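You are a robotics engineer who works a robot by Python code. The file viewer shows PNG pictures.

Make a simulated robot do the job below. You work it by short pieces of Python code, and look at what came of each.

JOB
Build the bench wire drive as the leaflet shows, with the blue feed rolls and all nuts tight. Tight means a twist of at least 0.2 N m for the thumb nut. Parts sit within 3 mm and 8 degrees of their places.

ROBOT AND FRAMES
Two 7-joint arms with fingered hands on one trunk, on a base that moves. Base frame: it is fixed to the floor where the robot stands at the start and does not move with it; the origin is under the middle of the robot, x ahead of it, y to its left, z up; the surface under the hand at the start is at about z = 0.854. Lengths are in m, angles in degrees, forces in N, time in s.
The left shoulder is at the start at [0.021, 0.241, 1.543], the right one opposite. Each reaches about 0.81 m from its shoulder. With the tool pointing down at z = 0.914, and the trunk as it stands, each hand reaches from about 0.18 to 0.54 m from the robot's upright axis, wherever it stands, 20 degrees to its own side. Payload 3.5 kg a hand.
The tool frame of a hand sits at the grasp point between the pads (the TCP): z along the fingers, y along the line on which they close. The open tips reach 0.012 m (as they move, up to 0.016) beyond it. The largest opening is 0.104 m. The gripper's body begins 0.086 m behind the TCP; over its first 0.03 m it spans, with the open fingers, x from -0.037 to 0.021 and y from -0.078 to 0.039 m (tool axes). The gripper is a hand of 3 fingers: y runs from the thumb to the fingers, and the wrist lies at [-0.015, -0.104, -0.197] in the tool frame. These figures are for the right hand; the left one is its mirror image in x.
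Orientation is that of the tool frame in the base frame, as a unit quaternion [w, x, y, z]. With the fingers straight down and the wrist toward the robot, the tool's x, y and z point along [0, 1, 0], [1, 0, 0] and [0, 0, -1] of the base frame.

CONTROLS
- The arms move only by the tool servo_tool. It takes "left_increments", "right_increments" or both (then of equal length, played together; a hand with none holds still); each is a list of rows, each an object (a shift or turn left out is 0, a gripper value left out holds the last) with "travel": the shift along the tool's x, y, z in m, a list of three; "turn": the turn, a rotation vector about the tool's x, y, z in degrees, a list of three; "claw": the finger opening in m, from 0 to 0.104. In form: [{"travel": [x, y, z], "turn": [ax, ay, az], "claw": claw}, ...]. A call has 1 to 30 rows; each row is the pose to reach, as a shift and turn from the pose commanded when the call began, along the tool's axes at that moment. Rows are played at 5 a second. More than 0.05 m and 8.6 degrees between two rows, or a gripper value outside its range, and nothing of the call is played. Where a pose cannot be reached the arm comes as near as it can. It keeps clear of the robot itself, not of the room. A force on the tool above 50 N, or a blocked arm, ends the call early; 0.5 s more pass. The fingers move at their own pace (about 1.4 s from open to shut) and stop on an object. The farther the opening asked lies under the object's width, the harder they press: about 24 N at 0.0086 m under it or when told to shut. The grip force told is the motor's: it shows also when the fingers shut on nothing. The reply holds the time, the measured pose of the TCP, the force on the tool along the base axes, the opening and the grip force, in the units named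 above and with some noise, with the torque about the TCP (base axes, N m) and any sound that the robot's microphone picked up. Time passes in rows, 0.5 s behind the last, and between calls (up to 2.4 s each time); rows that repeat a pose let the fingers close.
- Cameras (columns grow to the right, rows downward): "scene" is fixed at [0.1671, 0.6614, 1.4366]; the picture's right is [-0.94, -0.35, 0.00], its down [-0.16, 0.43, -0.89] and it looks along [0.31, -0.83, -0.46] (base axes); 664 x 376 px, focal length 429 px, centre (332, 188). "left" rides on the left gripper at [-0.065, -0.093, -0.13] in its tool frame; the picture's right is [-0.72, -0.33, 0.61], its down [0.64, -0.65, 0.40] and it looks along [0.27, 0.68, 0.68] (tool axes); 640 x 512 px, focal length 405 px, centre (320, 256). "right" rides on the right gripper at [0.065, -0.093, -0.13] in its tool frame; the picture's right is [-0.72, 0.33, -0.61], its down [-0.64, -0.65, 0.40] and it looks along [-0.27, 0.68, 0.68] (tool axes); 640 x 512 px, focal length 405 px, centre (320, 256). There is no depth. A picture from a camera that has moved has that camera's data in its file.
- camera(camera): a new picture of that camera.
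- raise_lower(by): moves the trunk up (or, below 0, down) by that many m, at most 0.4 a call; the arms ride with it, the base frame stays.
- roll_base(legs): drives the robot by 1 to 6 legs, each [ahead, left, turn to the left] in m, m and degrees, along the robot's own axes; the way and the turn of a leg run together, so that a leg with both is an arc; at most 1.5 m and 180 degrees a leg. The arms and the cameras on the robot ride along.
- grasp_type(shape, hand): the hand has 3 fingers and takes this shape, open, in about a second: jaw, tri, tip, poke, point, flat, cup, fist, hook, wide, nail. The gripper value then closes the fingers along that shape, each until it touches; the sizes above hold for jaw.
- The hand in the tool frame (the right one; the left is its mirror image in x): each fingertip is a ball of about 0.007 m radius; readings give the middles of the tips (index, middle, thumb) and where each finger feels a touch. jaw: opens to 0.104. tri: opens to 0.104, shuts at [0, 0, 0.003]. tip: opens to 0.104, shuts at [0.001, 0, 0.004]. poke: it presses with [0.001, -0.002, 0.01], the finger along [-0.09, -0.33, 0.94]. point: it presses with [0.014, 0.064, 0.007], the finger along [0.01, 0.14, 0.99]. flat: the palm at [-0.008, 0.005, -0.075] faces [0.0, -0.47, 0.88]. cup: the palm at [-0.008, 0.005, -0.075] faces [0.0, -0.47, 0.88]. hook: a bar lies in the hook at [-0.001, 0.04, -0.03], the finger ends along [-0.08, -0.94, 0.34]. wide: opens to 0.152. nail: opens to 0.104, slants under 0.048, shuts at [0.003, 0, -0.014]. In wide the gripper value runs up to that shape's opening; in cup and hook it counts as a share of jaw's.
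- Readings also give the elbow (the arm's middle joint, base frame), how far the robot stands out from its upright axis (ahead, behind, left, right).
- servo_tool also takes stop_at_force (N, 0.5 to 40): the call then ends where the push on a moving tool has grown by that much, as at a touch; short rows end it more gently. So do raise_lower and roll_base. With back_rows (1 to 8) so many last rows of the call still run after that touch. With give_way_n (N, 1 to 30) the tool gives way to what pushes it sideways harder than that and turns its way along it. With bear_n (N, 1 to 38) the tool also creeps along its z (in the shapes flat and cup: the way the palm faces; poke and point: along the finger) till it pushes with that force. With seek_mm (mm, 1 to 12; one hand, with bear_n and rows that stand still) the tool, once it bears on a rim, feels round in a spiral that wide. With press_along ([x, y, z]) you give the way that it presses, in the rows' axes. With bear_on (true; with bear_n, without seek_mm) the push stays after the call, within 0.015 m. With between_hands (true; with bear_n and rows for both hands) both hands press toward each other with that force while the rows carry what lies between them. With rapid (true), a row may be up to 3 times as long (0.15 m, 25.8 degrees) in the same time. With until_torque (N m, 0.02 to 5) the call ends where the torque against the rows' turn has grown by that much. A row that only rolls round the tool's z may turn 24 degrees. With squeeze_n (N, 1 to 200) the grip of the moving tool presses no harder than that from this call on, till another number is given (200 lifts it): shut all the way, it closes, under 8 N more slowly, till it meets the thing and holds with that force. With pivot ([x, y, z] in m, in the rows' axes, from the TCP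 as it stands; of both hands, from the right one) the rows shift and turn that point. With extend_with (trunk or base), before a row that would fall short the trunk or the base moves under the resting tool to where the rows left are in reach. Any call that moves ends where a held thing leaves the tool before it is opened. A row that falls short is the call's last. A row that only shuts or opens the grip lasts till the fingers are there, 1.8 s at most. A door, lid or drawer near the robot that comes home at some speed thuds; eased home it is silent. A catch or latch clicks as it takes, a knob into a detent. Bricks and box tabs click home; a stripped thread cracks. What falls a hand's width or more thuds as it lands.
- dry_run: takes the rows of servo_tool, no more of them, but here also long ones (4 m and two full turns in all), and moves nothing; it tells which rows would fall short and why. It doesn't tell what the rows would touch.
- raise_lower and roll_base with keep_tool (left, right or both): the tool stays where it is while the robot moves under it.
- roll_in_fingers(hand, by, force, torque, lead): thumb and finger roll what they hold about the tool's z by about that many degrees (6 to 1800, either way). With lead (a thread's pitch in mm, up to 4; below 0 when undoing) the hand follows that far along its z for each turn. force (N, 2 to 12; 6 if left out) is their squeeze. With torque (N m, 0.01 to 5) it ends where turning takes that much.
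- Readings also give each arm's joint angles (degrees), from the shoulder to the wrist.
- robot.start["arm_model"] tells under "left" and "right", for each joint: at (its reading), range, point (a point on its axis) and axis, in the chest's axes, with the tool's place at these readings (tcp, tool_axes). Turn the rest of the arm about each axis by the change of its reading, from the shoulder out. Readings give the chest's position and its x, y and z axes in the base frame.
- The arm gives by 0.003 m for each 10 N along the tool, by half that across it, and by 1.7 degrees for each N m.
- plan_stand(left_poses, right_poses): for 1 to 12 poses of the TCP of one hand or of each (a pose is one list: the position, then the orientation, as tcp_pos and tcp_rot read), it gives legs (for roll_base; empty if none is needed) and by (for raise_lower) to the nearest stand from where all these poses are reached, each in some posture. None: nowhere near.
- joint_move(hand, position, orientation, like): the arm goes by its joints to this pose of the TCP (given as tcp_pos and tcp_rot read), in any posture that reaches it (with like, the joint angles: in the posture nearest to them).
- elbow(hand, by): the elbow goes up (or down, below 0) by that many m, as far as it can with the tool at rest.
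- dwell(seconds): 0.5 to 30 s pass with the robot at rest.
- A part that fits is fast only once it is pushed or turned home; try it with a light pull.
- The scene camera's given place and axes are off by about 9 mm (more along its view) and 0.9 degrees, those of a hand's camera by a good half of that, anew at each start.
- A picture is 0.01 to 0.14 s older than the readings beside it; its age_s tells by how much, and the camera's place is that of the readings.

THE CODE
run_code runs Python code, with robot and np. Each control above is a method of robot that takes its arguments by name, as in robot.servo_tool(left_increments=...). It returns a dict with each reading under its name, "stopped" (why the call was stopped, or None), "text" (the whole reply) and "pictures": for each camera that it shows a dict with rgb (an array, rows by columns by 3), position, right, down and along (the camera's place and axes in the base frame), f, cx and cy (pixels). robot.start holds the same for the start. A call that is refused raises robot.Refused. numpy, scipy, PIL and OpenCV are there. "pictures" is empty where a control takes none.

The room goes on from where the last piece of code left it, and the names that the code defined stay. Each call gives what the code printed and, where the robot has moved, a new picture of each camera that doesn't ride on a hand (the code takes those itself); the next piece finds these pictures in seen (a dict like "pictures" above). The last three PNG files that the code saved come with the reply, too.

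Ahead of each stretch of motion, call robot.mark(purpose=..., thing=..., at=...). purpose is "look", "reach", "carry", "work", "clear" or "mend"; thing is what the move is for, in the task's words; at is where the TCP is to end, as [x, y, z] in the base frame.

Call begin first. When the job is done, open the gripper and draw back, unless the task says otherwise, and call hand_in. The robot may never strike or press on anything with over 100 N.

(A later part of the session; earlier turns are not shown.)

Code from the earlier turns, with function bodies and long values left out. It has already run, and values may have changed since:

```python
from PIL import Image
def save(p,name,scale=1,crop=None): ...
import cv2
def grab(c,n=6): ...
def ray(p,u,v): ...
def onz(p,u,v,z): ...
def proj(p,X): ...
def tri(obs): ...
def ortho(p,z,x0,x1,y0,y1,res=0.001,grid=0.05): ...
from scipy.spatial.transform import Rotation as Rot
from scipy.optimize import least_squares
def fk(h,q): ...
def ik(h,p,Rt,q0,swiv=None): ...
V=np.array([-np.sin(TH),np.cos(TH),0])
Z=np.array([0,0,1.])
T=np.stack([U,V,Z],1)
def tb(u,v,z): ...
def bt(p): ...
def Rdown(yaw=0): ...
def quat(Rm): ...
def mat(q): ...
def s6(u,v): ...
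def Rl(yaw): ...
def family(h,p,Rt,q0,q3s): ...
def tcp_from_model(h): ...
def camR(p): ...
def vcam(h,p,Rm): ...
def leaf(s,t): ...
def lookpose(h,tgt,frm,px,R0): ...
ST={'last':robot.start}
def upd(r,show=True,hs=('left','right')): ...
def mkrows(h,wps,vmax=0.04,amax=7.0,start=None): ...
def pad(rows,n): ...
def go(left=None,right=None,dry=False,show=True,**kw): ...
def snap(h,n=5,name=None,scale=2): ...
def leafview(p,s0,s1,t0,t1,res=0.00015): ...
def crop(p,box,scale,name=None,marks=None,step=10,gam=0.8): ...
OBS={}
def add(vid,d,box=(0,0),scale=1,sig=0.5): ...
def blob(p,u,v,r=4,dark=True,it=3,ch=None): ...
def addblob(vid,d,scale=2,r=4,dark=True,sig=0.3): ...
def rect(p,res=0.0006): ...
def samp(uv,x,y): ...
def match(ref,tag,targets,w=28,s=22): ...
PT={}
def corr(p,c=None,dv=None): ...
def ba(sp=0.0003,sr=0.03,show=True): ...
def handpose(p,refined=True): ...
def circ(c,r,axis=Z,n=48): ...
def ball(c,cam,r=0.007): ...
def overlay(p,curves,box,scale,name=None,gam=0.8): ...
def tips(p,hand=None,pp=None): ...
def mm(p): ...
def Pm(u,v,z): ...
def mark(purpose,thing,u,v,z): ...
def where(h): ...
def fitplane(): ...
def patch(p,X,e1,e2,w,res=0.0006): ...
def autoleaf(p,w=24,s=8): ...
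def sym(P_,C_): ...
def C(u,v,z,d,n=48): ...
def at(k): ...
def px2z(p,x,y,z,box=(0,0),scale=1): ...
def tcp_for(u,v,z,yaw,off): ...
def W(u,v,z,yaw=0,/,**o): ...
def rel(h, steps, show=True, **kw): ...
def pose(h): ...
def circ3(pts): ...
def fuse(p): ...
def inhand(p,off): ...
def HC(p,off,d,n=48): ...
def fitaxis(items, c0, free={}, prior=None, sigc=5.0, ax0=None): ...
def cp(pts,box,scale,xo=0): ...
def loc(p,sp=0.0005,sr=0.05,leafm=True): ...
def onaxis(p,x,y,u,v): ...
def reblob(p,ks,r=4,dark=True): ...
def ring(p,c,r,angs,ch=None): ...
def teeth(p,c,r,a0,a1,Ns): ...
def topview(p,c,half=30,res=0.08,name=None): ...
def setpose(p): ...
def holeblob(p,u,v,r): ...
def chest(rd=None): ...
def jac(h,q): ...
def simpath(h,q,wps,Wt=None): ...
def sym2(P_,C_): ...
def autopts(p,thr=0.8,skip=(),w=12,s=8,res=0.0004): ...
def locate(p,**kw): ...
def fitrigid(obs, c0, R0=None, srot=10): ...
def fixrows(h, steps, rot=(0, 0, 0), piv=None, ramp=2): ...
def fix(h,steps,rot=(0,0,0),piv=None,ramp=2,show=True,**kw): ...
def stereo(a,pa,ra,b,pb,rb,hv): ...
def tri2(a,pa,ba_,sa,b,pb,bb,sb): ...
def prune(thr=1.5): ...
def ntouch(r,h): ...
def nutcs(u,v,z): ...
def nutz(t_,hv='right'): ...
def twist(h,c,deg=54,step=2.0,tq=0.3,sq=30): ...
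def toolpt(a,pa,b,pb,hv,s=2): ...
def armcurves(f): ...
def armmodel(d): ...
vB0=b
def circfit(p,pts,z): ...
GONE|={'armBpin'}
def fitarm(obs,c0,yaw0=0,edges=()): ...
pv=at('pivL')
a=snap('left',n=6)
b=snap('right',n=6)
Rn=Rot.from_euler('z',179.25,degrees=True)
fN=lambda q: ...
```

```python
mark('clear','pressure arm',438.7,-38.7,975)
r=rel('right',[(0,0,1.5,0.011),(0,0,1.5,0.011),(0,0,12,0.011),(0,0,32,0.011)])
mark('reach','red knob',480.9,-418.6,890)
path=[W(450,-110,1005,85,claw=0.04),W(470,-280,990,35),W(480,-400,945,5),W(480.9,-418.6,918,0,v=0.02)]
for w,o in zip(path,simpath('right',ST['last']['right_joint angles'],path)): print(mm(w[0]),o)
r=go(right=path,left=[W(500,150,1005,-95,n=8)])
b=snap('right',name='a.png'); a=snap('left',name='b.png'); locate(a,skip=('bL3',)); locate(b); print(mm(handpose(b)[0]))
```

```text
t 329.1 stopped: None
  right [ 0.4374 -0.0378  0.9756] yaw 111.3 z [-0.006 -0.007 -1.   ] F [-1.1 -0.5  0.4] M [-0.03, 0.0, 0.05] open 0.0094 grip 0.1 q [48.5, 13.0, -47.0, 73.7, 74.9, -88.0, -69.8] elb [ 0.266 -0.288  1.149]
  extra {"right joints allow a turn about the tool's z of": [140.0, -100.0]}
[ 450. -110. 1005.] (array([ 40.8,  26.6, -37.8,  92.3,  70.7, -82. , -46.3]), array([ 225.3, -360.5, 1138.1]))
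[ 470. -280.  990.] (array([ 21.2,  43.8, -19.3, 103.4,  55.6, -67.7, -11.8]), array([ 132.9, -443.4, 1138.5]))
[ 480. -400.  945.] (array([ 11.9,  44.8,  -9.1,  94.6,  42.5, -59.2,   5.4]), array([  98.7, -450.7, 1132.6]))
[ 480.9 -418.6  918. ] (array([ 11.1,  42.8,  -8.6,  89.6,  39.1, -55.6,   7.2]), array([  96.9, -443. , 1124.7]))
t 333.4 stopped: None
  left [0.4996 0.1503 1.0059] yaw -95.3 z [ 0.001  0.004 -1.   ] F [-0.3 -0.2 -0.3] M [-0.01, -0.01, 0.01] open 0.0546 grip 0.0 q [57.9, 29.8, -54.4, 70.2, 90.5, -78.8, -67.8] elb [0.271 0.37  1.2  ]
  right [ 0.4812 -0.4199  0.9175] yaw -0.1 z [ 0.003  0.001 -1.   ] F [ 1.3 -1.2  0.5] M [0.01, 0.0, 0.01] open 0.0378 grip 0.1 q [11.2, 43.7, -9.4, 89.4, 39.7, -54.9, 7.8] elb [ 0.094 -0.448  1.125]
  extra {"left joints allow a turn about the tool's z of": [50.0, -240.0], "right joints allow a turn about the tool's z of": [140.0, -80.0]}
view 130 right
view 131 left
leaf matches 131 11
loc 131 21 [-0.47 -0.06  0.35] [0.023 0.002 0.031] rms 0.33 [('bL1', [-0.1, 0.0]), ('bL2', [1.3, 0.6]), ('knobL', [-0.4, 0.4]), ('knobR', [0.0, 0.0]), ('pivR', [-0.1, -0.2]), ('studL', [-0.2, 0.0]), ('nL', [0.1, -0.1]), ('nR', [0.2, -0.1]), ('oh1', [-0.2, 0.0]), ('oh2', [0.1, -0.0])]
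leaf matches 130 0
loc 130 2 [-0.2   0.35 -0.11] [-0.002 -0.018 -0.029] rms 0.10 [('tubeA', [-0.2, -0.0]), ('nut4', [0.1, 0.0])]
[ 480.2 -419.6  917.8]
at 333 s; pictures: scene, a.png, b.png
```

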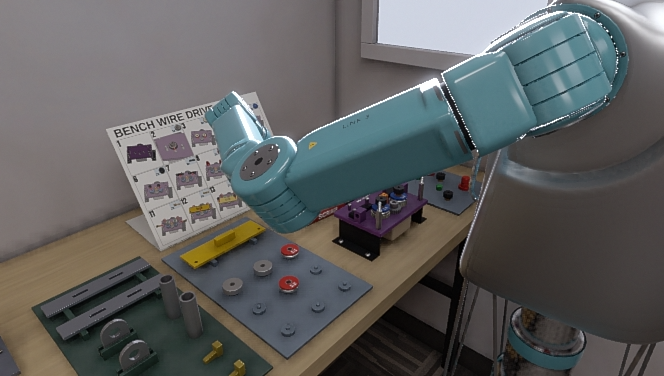

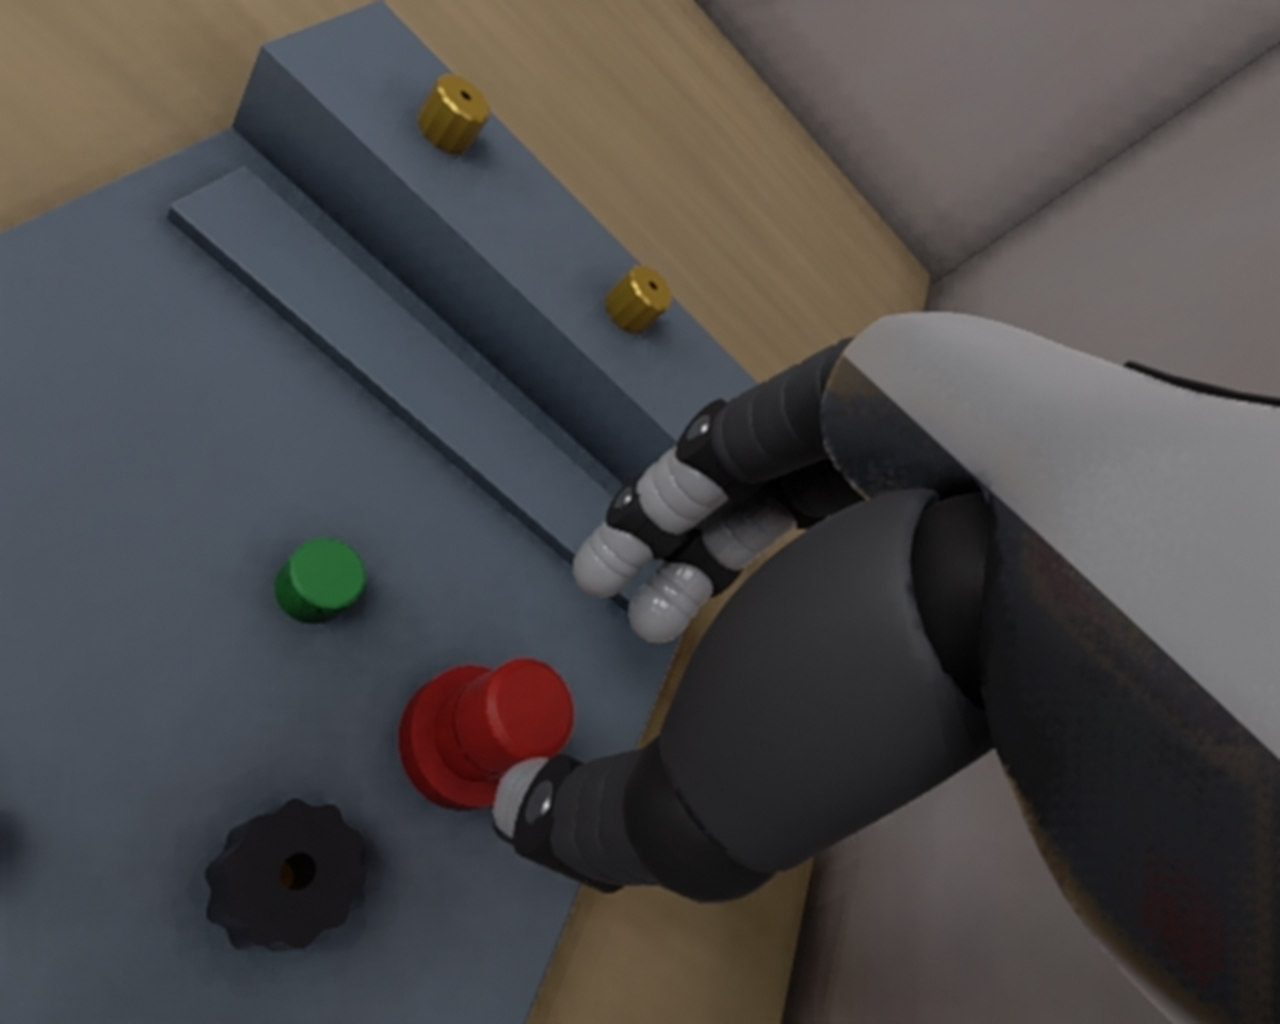

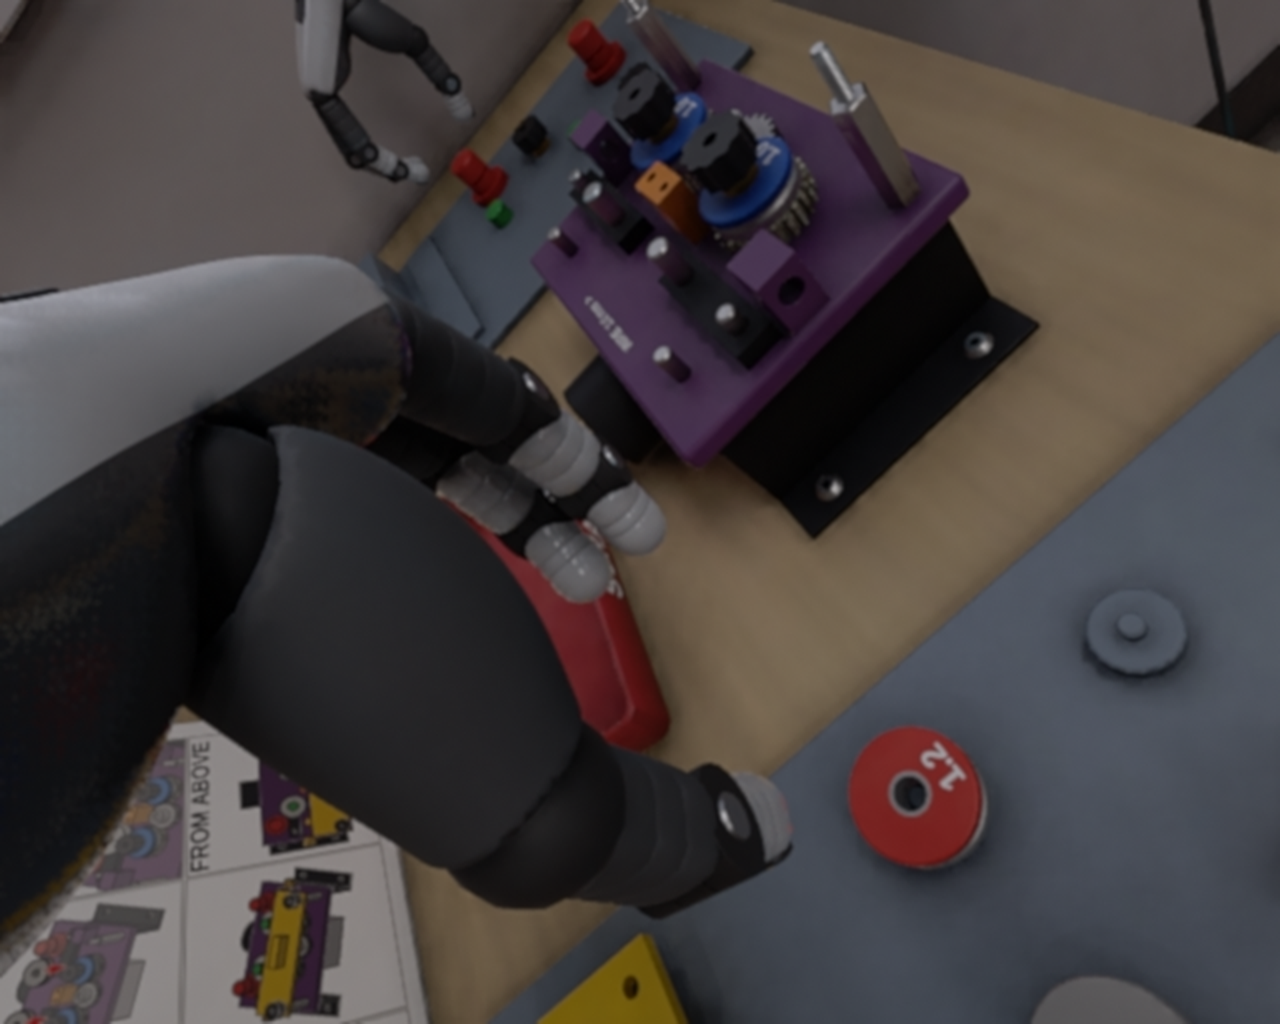

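```python
from scipy.ndimage import map_coordinates
def chan(p,kind):
    g=cv2.GaussianBlur(p['rgb'].astype(np.float32),(0,0),0.6); R_,G_,B_=g[...,0],g[...,1],g[...,2]
    if kind=='red': return R_-np.maximum(G_,B_), (R_-np.maximum(G_,B_))/(R_+8)
    if kind=='green': return G_-np.maximum(R_,B_), (G_-np.maximum(R_,B_))/(G_+8)
    if kind=='brass': return np.minimum(R_,G_*1.35)-B_*1.5, (R_-B_)/(R_+8)
def hulls(cam,c,ax,model,n=72):
    out=[]
    for seg in model:
        pts=np.vstack([proj(cam,circ(c+ax*dep/1000,dia/2000,ax,n)) for dep,dia in seg]).astype(np.float32)
        out.append((cv2.convexHull(pts,returnPoints=False).ravel(),pts))
    return out
def silpts(cam,c,ax,model,step=2.0):
    H=hulls(cam,c,ax,model); out=[]
    for si,(idx,pts) in enumerate(H):
        poly=pts[idx]; ctr=poly.mean(0); acc=0
        for j in range(len(idx)):
            A_,B_=poly[j],poly[(j+1)%len(idx)]; ln=np.linalg.norm(B_-A_)
            if ln<1e-6: continue
            t=(B_-A_)/ln; nr=np.array([t[1],-t[0]]); nr=nr if nr@(A_-ctr)>0 else -nr
            while acc<ln:
                q=A_+t*acc
                if all(cv2.pointPolygonTest(o[1][o[0]],(float(q[0]),float(q[1])),True)<-1.5 for k,o in enumerate(H) if k!=si): out.append((si,idx[j],idx[(j+1)%len(idx)],acc/ln,q,nr))
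                acc+=step
            acc-=ln
    return out
def silfit(views,model,c0,kind,ax0=None,thr=0.3,tiltsd=5.,possd=(5,5,5),win=(5,3,2),masks=None,show=True):
    ax0=-Z if ax0 is None else ax0; c0=Pm(*c0)
    e1=np.cross(ax0,V) if abs(ax0@V)<0.9 else np.cross(ax0,Z); e1/=np.linalg.norm(e1); e2=np.cross(ax0,e1)
    def un(x):
        ax=ax0+e1*np.radians(x[3])+e2*np.radians(x[4]); return c0+T@x[:3]/1000,ax/np.linalg.norm(ax)
    x=np.zeros(5+len(views)); CH=[chan(p,kind) for p in views]; cams=[corr(p) for p in views]
    for w in win:
        c,ax=un(x); meas=[]
        for vi,(cam,(g,ratio)) in enumerate(zip(cams,CH)):
            for si,i0,i1,f,q,nr in silpts(cam,c,ax,model):
                if masks and masks[vi] is not None and masks[vi](q): continue
                s_=np.arange(-w-2,w+2.01,0.25); xy=q+np.outer(s_,nr)-0.5; pr=map_coordinates(g,[xy[:,1],xy[:,0]],order=1,mode='nearest'); rt=map_coordinates(ratio,[xy[:,1],xy[:,0]],order=1,mode='nearest')
                d=pr[:-4]-pr[4:]; k=6+np.argmax(d[6:-6]); 
                if k<=6 or k>=len(d)-7 or d[k]<2.0: continue
                if rt[k+2-7]<thr or rt[min(k+2+8,len(rt)-1)]>thr: continue
                off=0.5*(d[k-1]-d[k+1])/(d[k-1]-2*d[k]+d[k+1]-1e-9); meas.append((vi,si,i0,i1,f,nr,q+nr*(s_[k+2]+0.25*off)))
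        def fun(x):
            c,ax=un(x); PTS=[[np.vstack([proj(cam,circ(c+ax*dep/1000,dia/2000,ax,72)) for dep,dia in seg]) for seg in model] for cam in cams]
            return np.r_[[((PTS[vi][si][i0]*(1-f)+PTS[vi][si][i1]*f-m)@nr+x[5+vi])/0.4 for vi,si,i0,i1,f,nr,m in meas],x[:3]/possd,x[3:5]/tiltsd,x[5:]/0.25]
        s=least_squares(fun,x,loss='cauchy',diff_step=None,x_scale=1.0); x=s.x
    c,ax=un(x); sd=np.sqrt(np.diag(np.linalg.inv(s.jac.T@s.jac))); dep=max(d for seg in model for d,_ in seg)
    if show: print('top',(bt(c)*1000).round(2),'end',(bt(c+ax*dep/1000)*1000).round(2),'axis',bt(ax).round(3),'sd',sd[:5].round(2),'grow',x[5:].round(2),'n',[sum(m[0]==i for m in meas) for i in range(len(views))],'med res %.2f'%np.median(np.abs(s.fun[:len(meas)])*0.4))
    ims=[]
    for vi,(p,cam) in enumerate(zip(views,cams)):
        sp=np.array([m[4] for m in silpts(cam,c,ax,model,1.5)]); ctr=(sp.max(0)+sp.min(0))/2; hw=int((sp.max(0)-sp.min(0)).max()/2+14); box=(int(ctr[0])-hw,int(ctr[1])-hw,int(ctr[0])+hw,int(ctr[1])+hw); sc=720/(2*hw)
        im=cv2.resize(crop(p,box,sc,gam=0.6),(720,720))
        for q in sp: cv2.circle(im,tuple(int(round(k)) for k in (q-box[:2])*sc-.5),1,(0,255,255),-1)
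        for m in meas:
            if m[0]==vi: cv2.circle(im,tuple(int(round(k)) for k in (m[6]-box[:2])*sc-.5),1,(255,255,0),-1)
        ims.append(im)
    Image.fromarray(np.hstack(ims)).save('a.png')
    return c,ax
KNOB=[[(0,20.7),(1.5,23.7),(26.5,23.3)],[(26.5,35),(34,35)]]
cK,aK=silfit([vB0,b],KNOB,(480.9,-418.6,894.5),'red',tiltsd=0.3)
print('knB',px2z(a,603/2,68/2,865),px2z(a,583/2,32/2,893))
```

```text
top [ 480.44 -418.88  893.59] end [ 480.08 -418.94  859.6 ] axis [-0.011 -0.002 -1.   ] sd [0.08 0.06 0.07 0.2  0.17] grow [-0.43  0.17] n [85, 109] med res 0.25
knB [ 357.2 -391.7  865. ] [ 351.7 -392.2  893. ]
at 333 s; pictures: a.png
```

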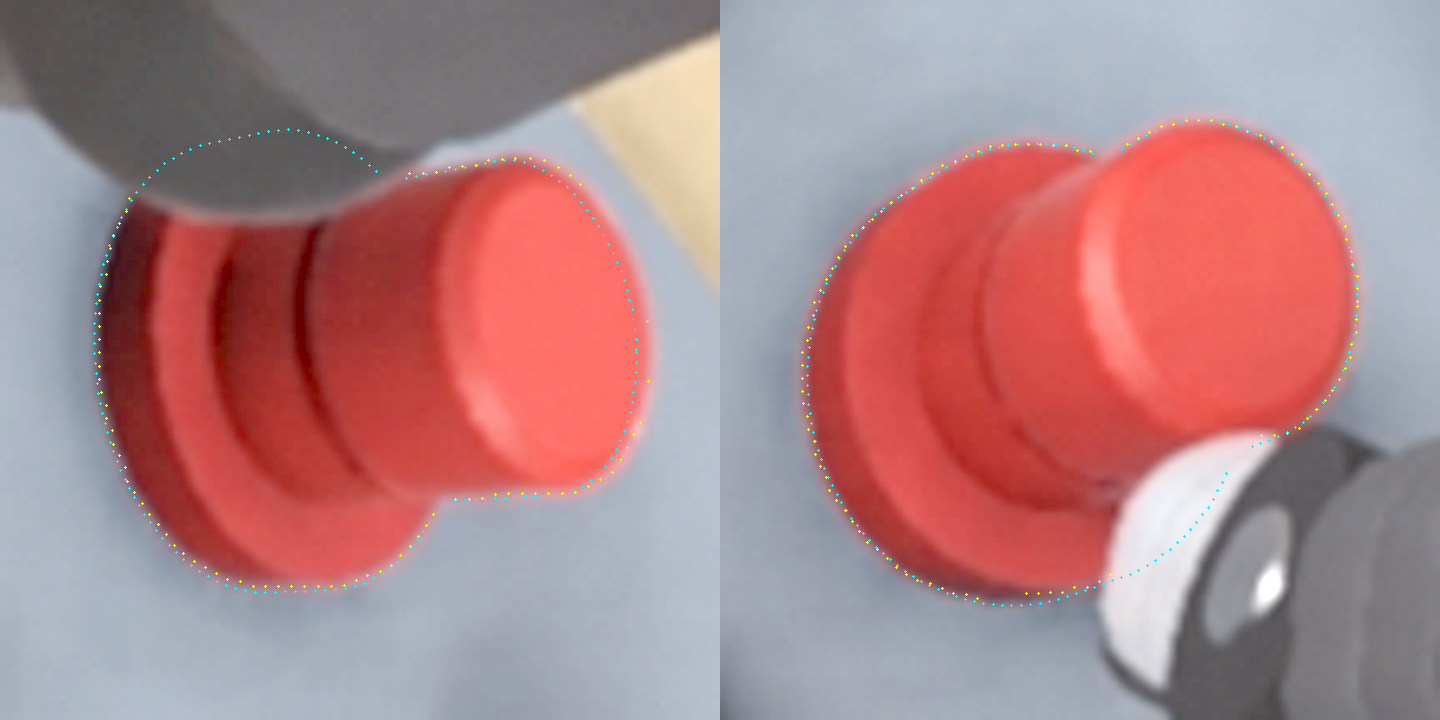

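```python
add(vB0['id'],{'tubeB':(465,290)},(140,220),10); loc(vB0)
for H_,D_,F_ in [(34,23.7,35),(35,23.7,35),(36,23.7,35),(35,23.3,34.2),(35.5,23.3,34.2)]:
    Km=[[(0,D_-3),(1.5,D_),(H_-7.5,D_-0.4)],[(H_-7.5,F_),(H_,F_)]]; print(H_,D_,F_,end=' '); silfit([vB0,b],Km,(480.6,-418.8,860.4+H_),'red',tiltsd=0.05,win=(3,2))
```

```text
leaf matches 96 0
loc 96 1 [0.21 0.83 0.07] [-0.013  0.006 -0.004] rms 0.14 [('tubeB', [0.1, 0.2])]
34 23.7 35 top [ 479.8  -418.55  894.55] end [ 479.8  -418.57  860.55] axis [-0. -0. -1.] sd [0.04 0.05 0.07 0.05 0.07] grow [0.21 0.03] n [100, 108] med res 0.26
35 23.7 35 top [ 479.78 -418.47  895.12] end [ 479.79 -418.48  860.12] axis [ 0. -0. -1.] sd [0.03 0.04 0.05 0.05 0.05] grow [-0.17 -0.34] n [103, 111] med res 0.19
36 23.7 35 top [ 479.75 -418.36  895.72] end [ 479.75 -418.35  859.72] axis [ 0.  0. -1.] sd [0.04 0.05 0.06 0.05 0.05] grow [-0.6  -0.69] n [104, 114] med res 0.29
35 23.3 34.2 top [ 479.74 -418.41  895.04] end [ 479.74 -418.4   860.04] axis [-0.  0. -1.] sd [0.04 0.04 0.05 0.05 0.05] grow [0.34 0.3 ] n [102, 110] med res 0.20
35.5 23.3 34.2 top [ 479.71 -418.38  895.29] end [ 479.69 -418.36  859.79] axis [-0.  0. -1.] sd [0.04 0.04 0.06 0.06 0.06] grow [0.12 0.07] n [102, 110] med res 0.23
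at 333 s; pictures: a.png
```

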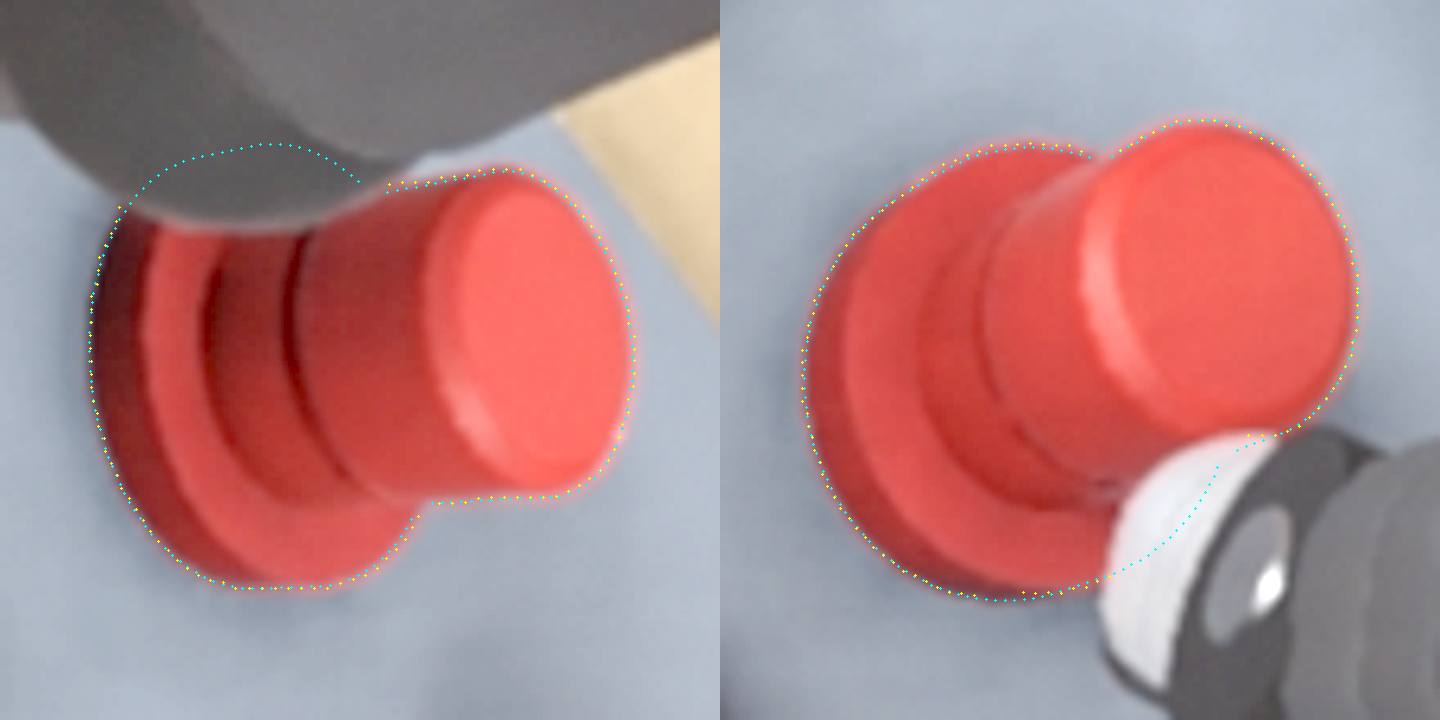

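```python
KNOB=[[(0,20.5),(1.5,23.5),(27.5,23.2)],[(27.5,34.7),(35,34.7)]]
vK0=b; GONE|={'knA'}
setpose(b)
r=go(right=[W(479.3,-418.5,903,0,n=1,claw=0.034),W(479.3,-418.5,890,0,n=2)],stop_at_force=5)
if r['stopped'] is None:
    r=rel('right',[(0,0,0,0.0),(0,0,0),(0,0,0)],squeeze_n=14)
    print(r['right_fingertips'])
    if ntouch(r,'right')==3:
        mark('carry','red knob',465.4,-7.4,952)
        r=rel('right',[(0,0,4),(0,0,14),(0,0,30)])
b=snap('right'); locate(b); hp=mm(handpose(b)[0]); print(hp)
cK,aK=silfit([b],KNOB,(hp[0]+0.5,hp[1],hp[2]+5.1),'red',tiltsd=3,possd=(3,3,0.5))
t0,Rm=handpose(b); print('in hand top',(Rm.T@(cK-t0)*1000).round(2),'axis',(Rm.T@aK).round(3))
```

```text
t 334.9 stopped: None
  right [ 0.4803 -0.4189  0.8893] yaw 0.0 z [-0.003 -0.001 -1.   ] F [ 0.2  0.8 -0.4] M [-0.03, 0.0, 0.02] open 0.033 grip 0.1 q [11.0, 41.6, -10.8, 85.2, 38.6, -50.8, 6.0] elb [ 0.097 -0.435  1.118]
  extra {"right joints allow a turn about the tool's z of": [140.0, -80.0]}
t 336.6 stopped: None
  right [ 0.4803 -0.4187  0.8895] yaw 0.0 z [ 0.  0. -1.] F [-0.3 -0.  -0.4] M [0.0, 0.01, -0.01] open 0.016 grip 10.8 q [11.0, 41.6, -10.8, 85.2, 38.6, -50.8, 6.1] elb [ 0.097 -0.435  1.118]
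  extra {'left_mean force': [0.04, -0.04, 0.02], 'right_mean force': [-0.03, -0.05, 0.1], 'right_touch': [[0.0057, 0.0104, 0.0033], [-0.0064, 0.011, 0.0044], [-0.0004, -0.0107, 0.0025]], "right joints allow a turn about the tool's z of": [140.0, -80.0]}
[[0.0084, 0.0125, 0.0039], [-0.0094, 0.0147, 0.0038], [-0.0002, -0.0169, 0.0037]]
t 337.6 stopped: None
  right [ 0.4788 -0.4188  0.9197] yaw -0.0 z [-0.004  0.005 -1.   ] F [ 0.9 -0.3 -0.4] M [-0.01, -0.02, -0.04] open 0.0153 grip 13.0 q [11.2, 44.0, -9.4, 90.0, 40.1, -55.5, 8.0] elb [ 0.093 -0.449  1.129]
  extra {'right_touch': [[0.0066, 0.0095, 0.0034], [-0.0068, 0.011, 0.0044], [0.0, -0.0112, 0.0027]], "right joints allow a turn about the tool's z of": [150.0, -80.0]}
view 132 right
leaf matches 132 0
loc 132 2 [-0.45 -0.54 -0.41] [ 0.021 -0.014  0.004] rms 0.05 [('tubeA', [-0.0, -0.1]), ('nut4', [-0.0, 0.0])]
[ 478.7 -417.6  919.8]
top [ 479.01 -418.44  925.01] end [ 478.65 -418.75  890.01] axis [-0.01  -0.009 -1.   ] sd [0.37 0.26 0.5  0.43 0.31] grow [0.14] n [107] med res 0.14
in hand top [-0.78  0.25 -5.23] axis [-0.015 -0.007  1.   ]
at 338 s; pictures: scene, a.png
```

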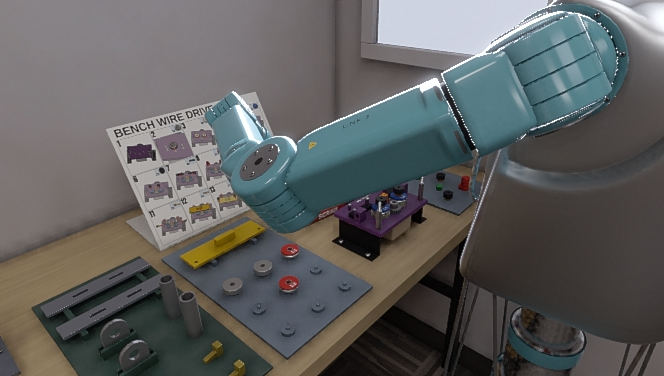

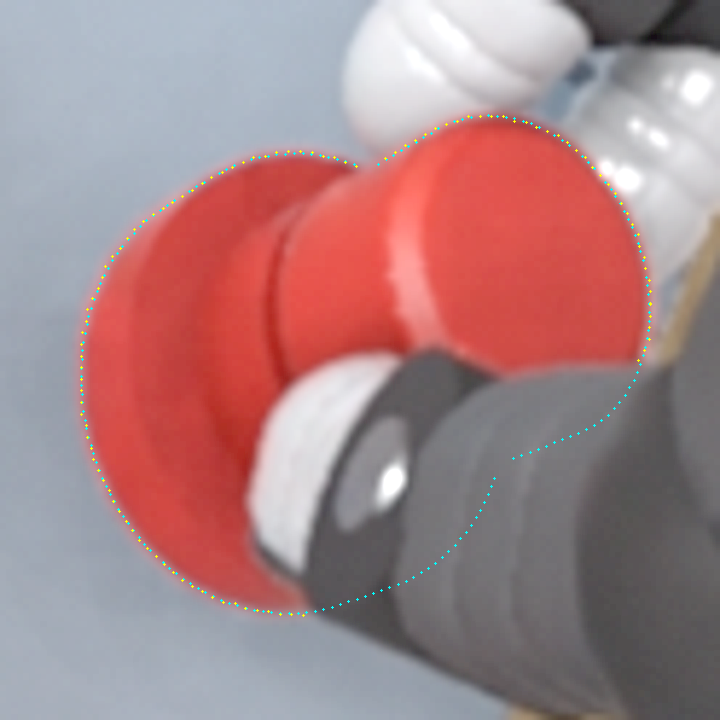

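```python
kL=at('knobL'); tg=tcp_for(kL[0],kL[1],943.5,25,(-1.3,0,29.8)); print(tg)
path=[W(485,-380,965,3),W(490,-250,1002,12),W(480,-90,1005,22),W(tg[0]+3,tg[1]-8,992,25,v=0.03),W(*tg,25,n=2)]
for w,o in zip(path,simpath('right',ST['last']['right_joint angles'],path)): print(mm(w[0]),o)
setpose(b); r=go(right=path)
b=snap('right',name='b.png'); a=snap('left',name='c.png'); locate(a,skip=('bL3','bL2')); locate(b); hp=mm(handpose(b)[0]); print(hp)
cK,aK=silfit([b,a],KNOB,mm(inhand(b,(-0.8,0.25,-5.2))),'red',tiltsd=3,possd=(3,3,3)); print(kL)
```

```text
[464.9  -6.3 973.3]
[ 485. -380.  965.] (array([ 14.1,  44.2, -10.7,  98.9,  38.7, -64. ,  12.1]), array([ 107.2, -447.7, 1132.3]))
[ 490. -250. 1002.] (array([ 23.5,  34.7, -21.7, 108.7,  31.2, -76.7,  17.5]), array([ 151.6, -404.3, 1114.5]))
[ 480.  -90. 1005.] (array([ 31.2,  17.7, -37. , 106.9,  20.2, -82.7,  21. ]), array([ 196.2, -316.5, 1096.4]))
[467.9 -14.3 992. ] (array([ 32.5,   8.7, -44. , 101.3,  13.7, -81.8,  23.6]), array([ 204.2, -267.2, 1091.6]))
[464.9  -6.3 973.3] (array([ 31.1,   7.9, -45.3,  99. ,  11.9, -78.9,  24.2]), array([ 197.9, -262.8, 1087.1]))
t 341.4 stopped: None
  right [ 0.4649 -0.0064  0.9712] yaw 25.1 z [ 0.002 -0.001 -1.   ] F [-1.1 -0.2  0.3] M [0.0, 0.0, -0.01] open 0.0143 grip 13.8 q [32.9, 10.0, -48.1, 99.2, 13.5, -78.1, 27.1] elb [ 0.206 -0.271  1.091]
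  extra {'right_touch': [[0.0054, 0.0105, 0.0039], [-0.0074, 0.0115, 0.0041], [-0.0001, -0.011, 0.0028]], "right joints allow a turn about the tool's z of": [60.0, -120.0]}
view 133 right
view 134 left
leaf matches 134 11
loc 134 18 [-0.37 -0.13  0.31] [ 0.006 -0.007  0.026] rms 0.32 [('bL1', [-0.2, 0.0]), ('knobR', [0.3, 0.1]), ('studL', [0.3, 1.1]), ('nL', [-0.1, -0.0]), ('nR', [0.0, -0.0]), ('oh1', [-0.2, 0.1]), ('oh2', [0.1, -0.0])]
leaf matches 133 39
loc 133 45 [-0.01  0.37 -0.08] [-0.037  0.064  0.072] rms 0.47 [('bL1', [-1.6, -3.5]), ('bL3', [-1.2, -0.8]), ('gholeR', [0.0, 0.2]), ('grayA', [0.1, -0.1]), ('pivL', [1.2, 0.9]), ('redA', [-0.0, 0.5])]
[464.1  -7.1 971.4]
top [465.33  -7.58 976.25] end [464.66  -8.5  941.27] axis [-0.019 -0.026 -0.999] sd [0.13 0.11 0.08 0.3  0.22] grow [0.07 0.23] n [97, 74] med res 0.21
[465.4468  -7.4539 935.8784]
at 341 s; pictures: scene, b.png, c.png, a.png
```

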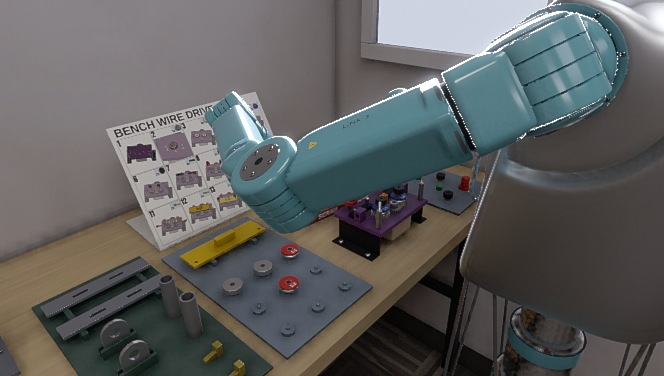

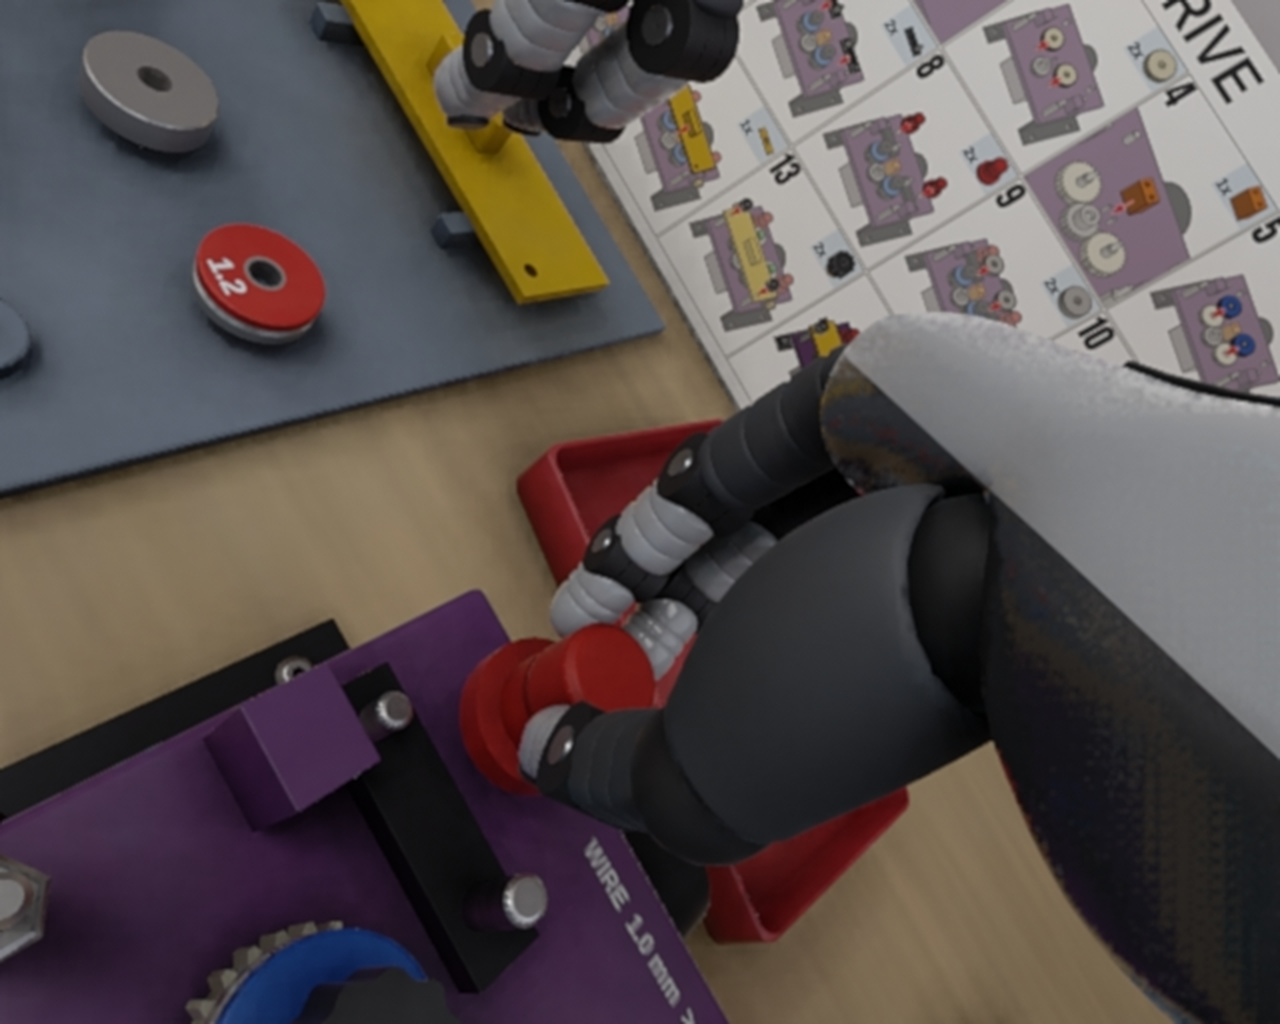

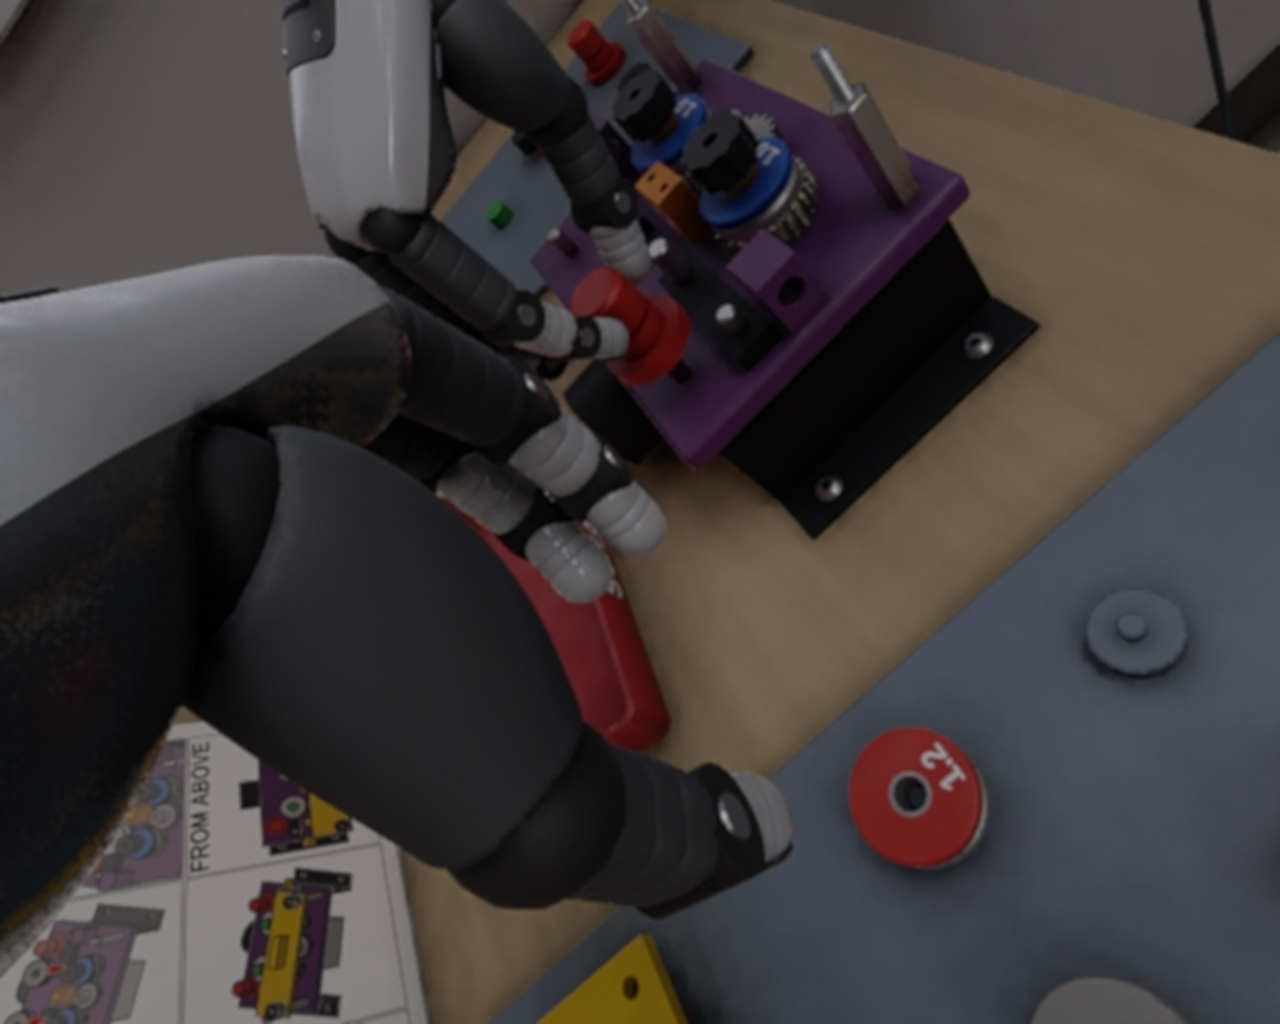

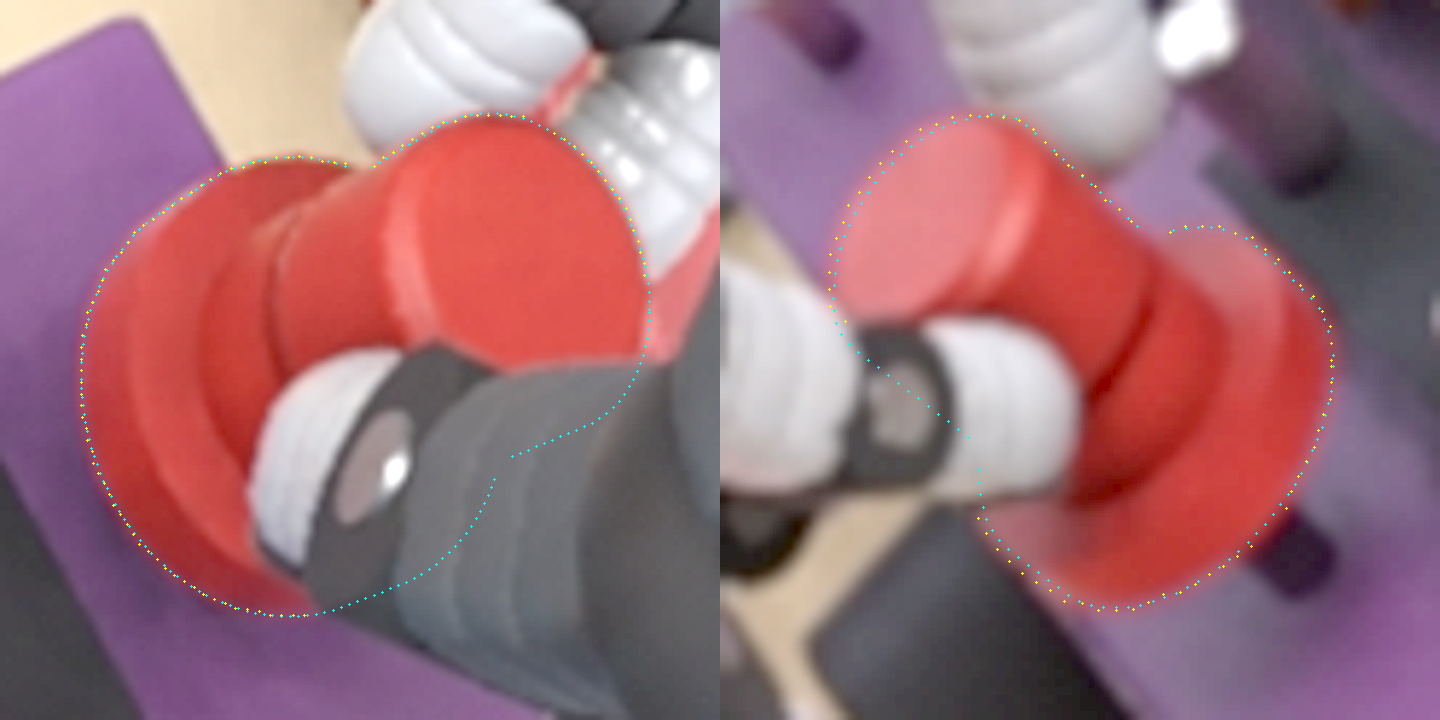

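```python
add(b['id'],{'pivL':(393,710),'bL1':(238,706),'bL2':(327,666),'bL3':(380,761),'bL4':(297,813),'studL':(6,897)},(0,0),2,sig=0.6); OBS.pop((b['id'],'studL')); loc(b); print(mm(handpose(b)[0]))
cK,aK=silfit([b,a],KNOB,mm(cK),'red',tiltsd=3,possd=(3,3,3),win=(3,2)); print(kL)
overlay(b,[np.array([PT[k]]) for k in ('pivL','bL1','bL2','bL3','bL4')]+[C(437.75,-36.7,951.3,8,16)],(95,320,295,480),6,'b.png',gam=0.6)
```

```text
leaf matches 133 39
loc 133 47 [ 0.5   0.78 -0.17] [0.004 0.006 0.04 ] rms 0.30 [('bL1', [1.9, 1.4]), ('bL3', [-0.8, -0.6]), ('gholeR', [-0.1, 0.1]), ('grayA', [0.2, -0.3]), ('pivL', [0.5, 0.2]), ('redA', [-0.1, 0.2]), ('bL2', [-0.4, -1.0]), ('bL4', [-0.0, 0.4])]
[464.2  -7.5 971.5]
top [465.53  -8.06 976.16] end [464.87  -8.95 941.18] axis [-0.019 -0.026 -0.999] sd [0.12 0.08 0.08 0.27 0.15] grow [0.13 0.4 ] n [95, 74] med res 0.14
[465.4468  -7.4539 935.8784]
at 341 s; pictures: a.png, b.png
```

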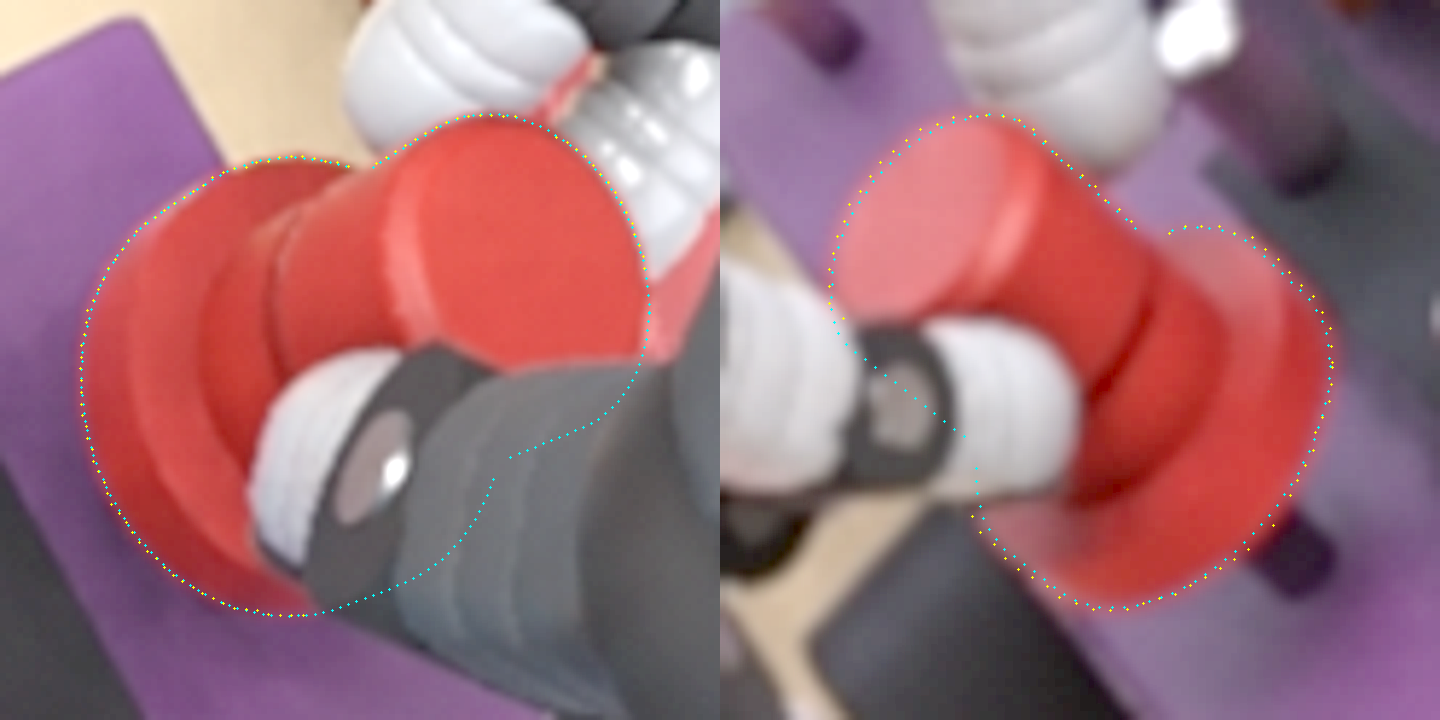

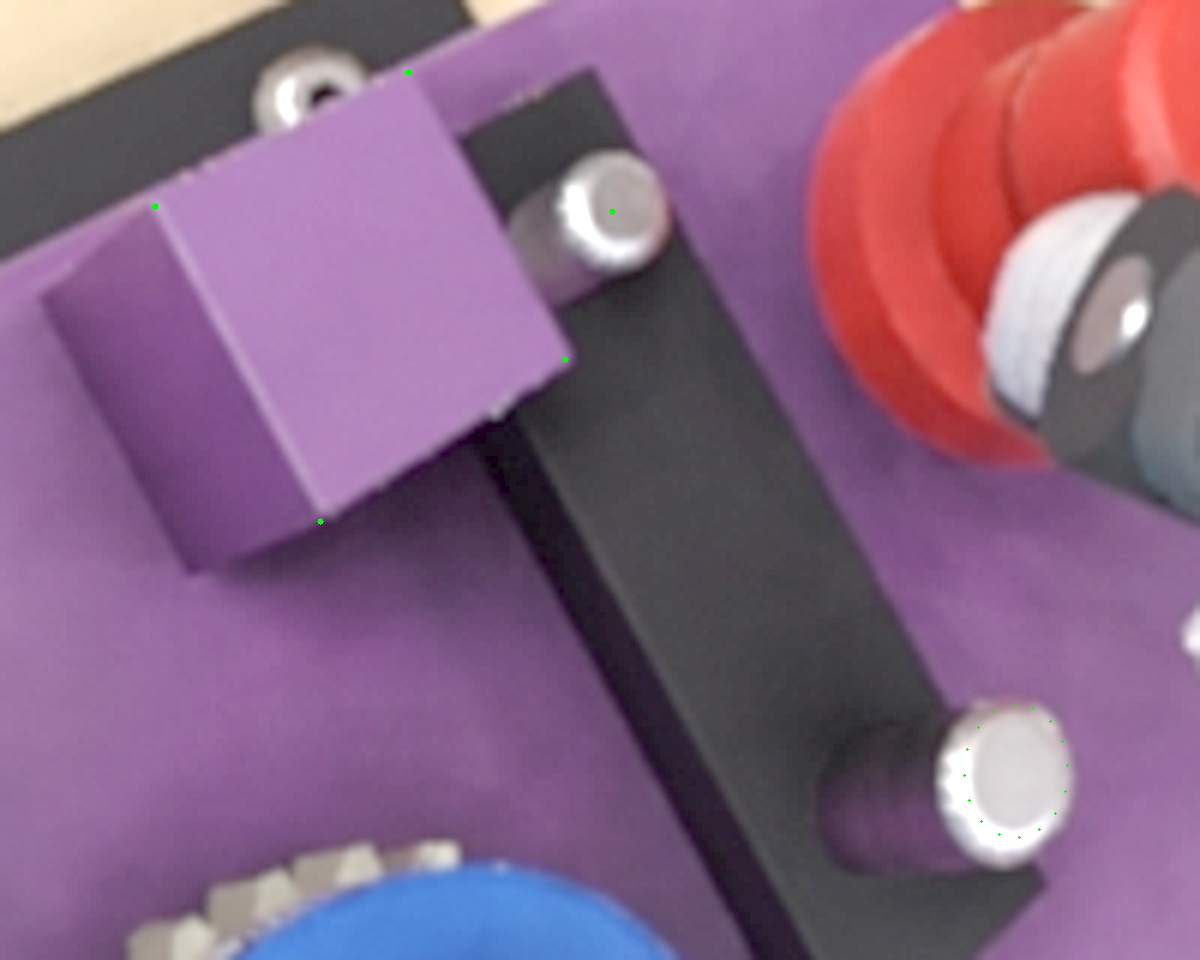

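```python
r=fix('right',[(0.3,0.8,-1.5),(0.6,1.5,-3.2)],rot=(1.5,-1.1,0),piv=(464.87,-8.95,941.2))
b=snap('right'); a=snap('left'); locate(a,skip=('bL3','bL2','studL')); locate(b,skip=('bL1',)); print(mm(handpose(b)[0]))
cK,aK=silfit([b,a],KNOB,(465.4,-7.5,973),'red',tiltsd=3,possd=(3,3,3)); print(kL)
```

```text
t 342.0 stopped: None
  right [ 0.4646 -0.0074  0.9694] yaw 24.9 z [ 0.02   0.027 -0.999] F [ 0.2  0.3 -0.8] M [0.02, -0.02, -0.01] open 0.0143 grip 14.2 q [31.7, 10.7, -47.8, 99.7, 13.2, -75.6, 27.3] elb [ 0.202 -0.273  1.09 ]
  extra {'right_touch': [[0.0058, 0.0096, 0.0033], [-0.0072, 0.0119, 0.0041], [0.0, -0.0112, 0.0034]], "right joints allow a turn about the tool's z of": [50.0, -120.0]}
view 135 right
view 136 left
leaf matches 136 11
loc 136 17 [-0.4  -0.19  0.29] [ 0.006 -0.002  0.024] rms 0.28 [('bL1', [-0.2, 0.0]), ('knobR', [0.3, 0.2]), ('nL', [0.0, 0.0]), ('nR', [0.1, -0.0]), ('oh1', [-0.2, 0.1]), ('oh2', [0.0, 0.0])]
leaf matches 135 42
loc 135 49 [ 0.45 -0.18  0.54] [-0.077 -0.039 -0.013] rms 0.60 [('bL2', [4.0, -3.2]), ('bL3', [-2.4, -1.4]), ('bL4', [0.1, 0.0]), ('gholeR', [0.1, 0.2]), ('grayA', [-0.2, -0.2]), ('pivL', [0.3, 0.7]), ('redA', [-0.3, 0.4])]
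[464.9  -7.1 968.5]
top [466.19  -7.79 973.22] end [466.13  -7.77 938.22] axis [-0.002  0.    -1.   ] sd [0.13 0.09 0.09 0.3  0.18] grow [0.15 0.49] n [96, 70] med res 0.16
[465.4468  -7.4539 935.8784]
at 342 s; pictures: scene, a.png
```

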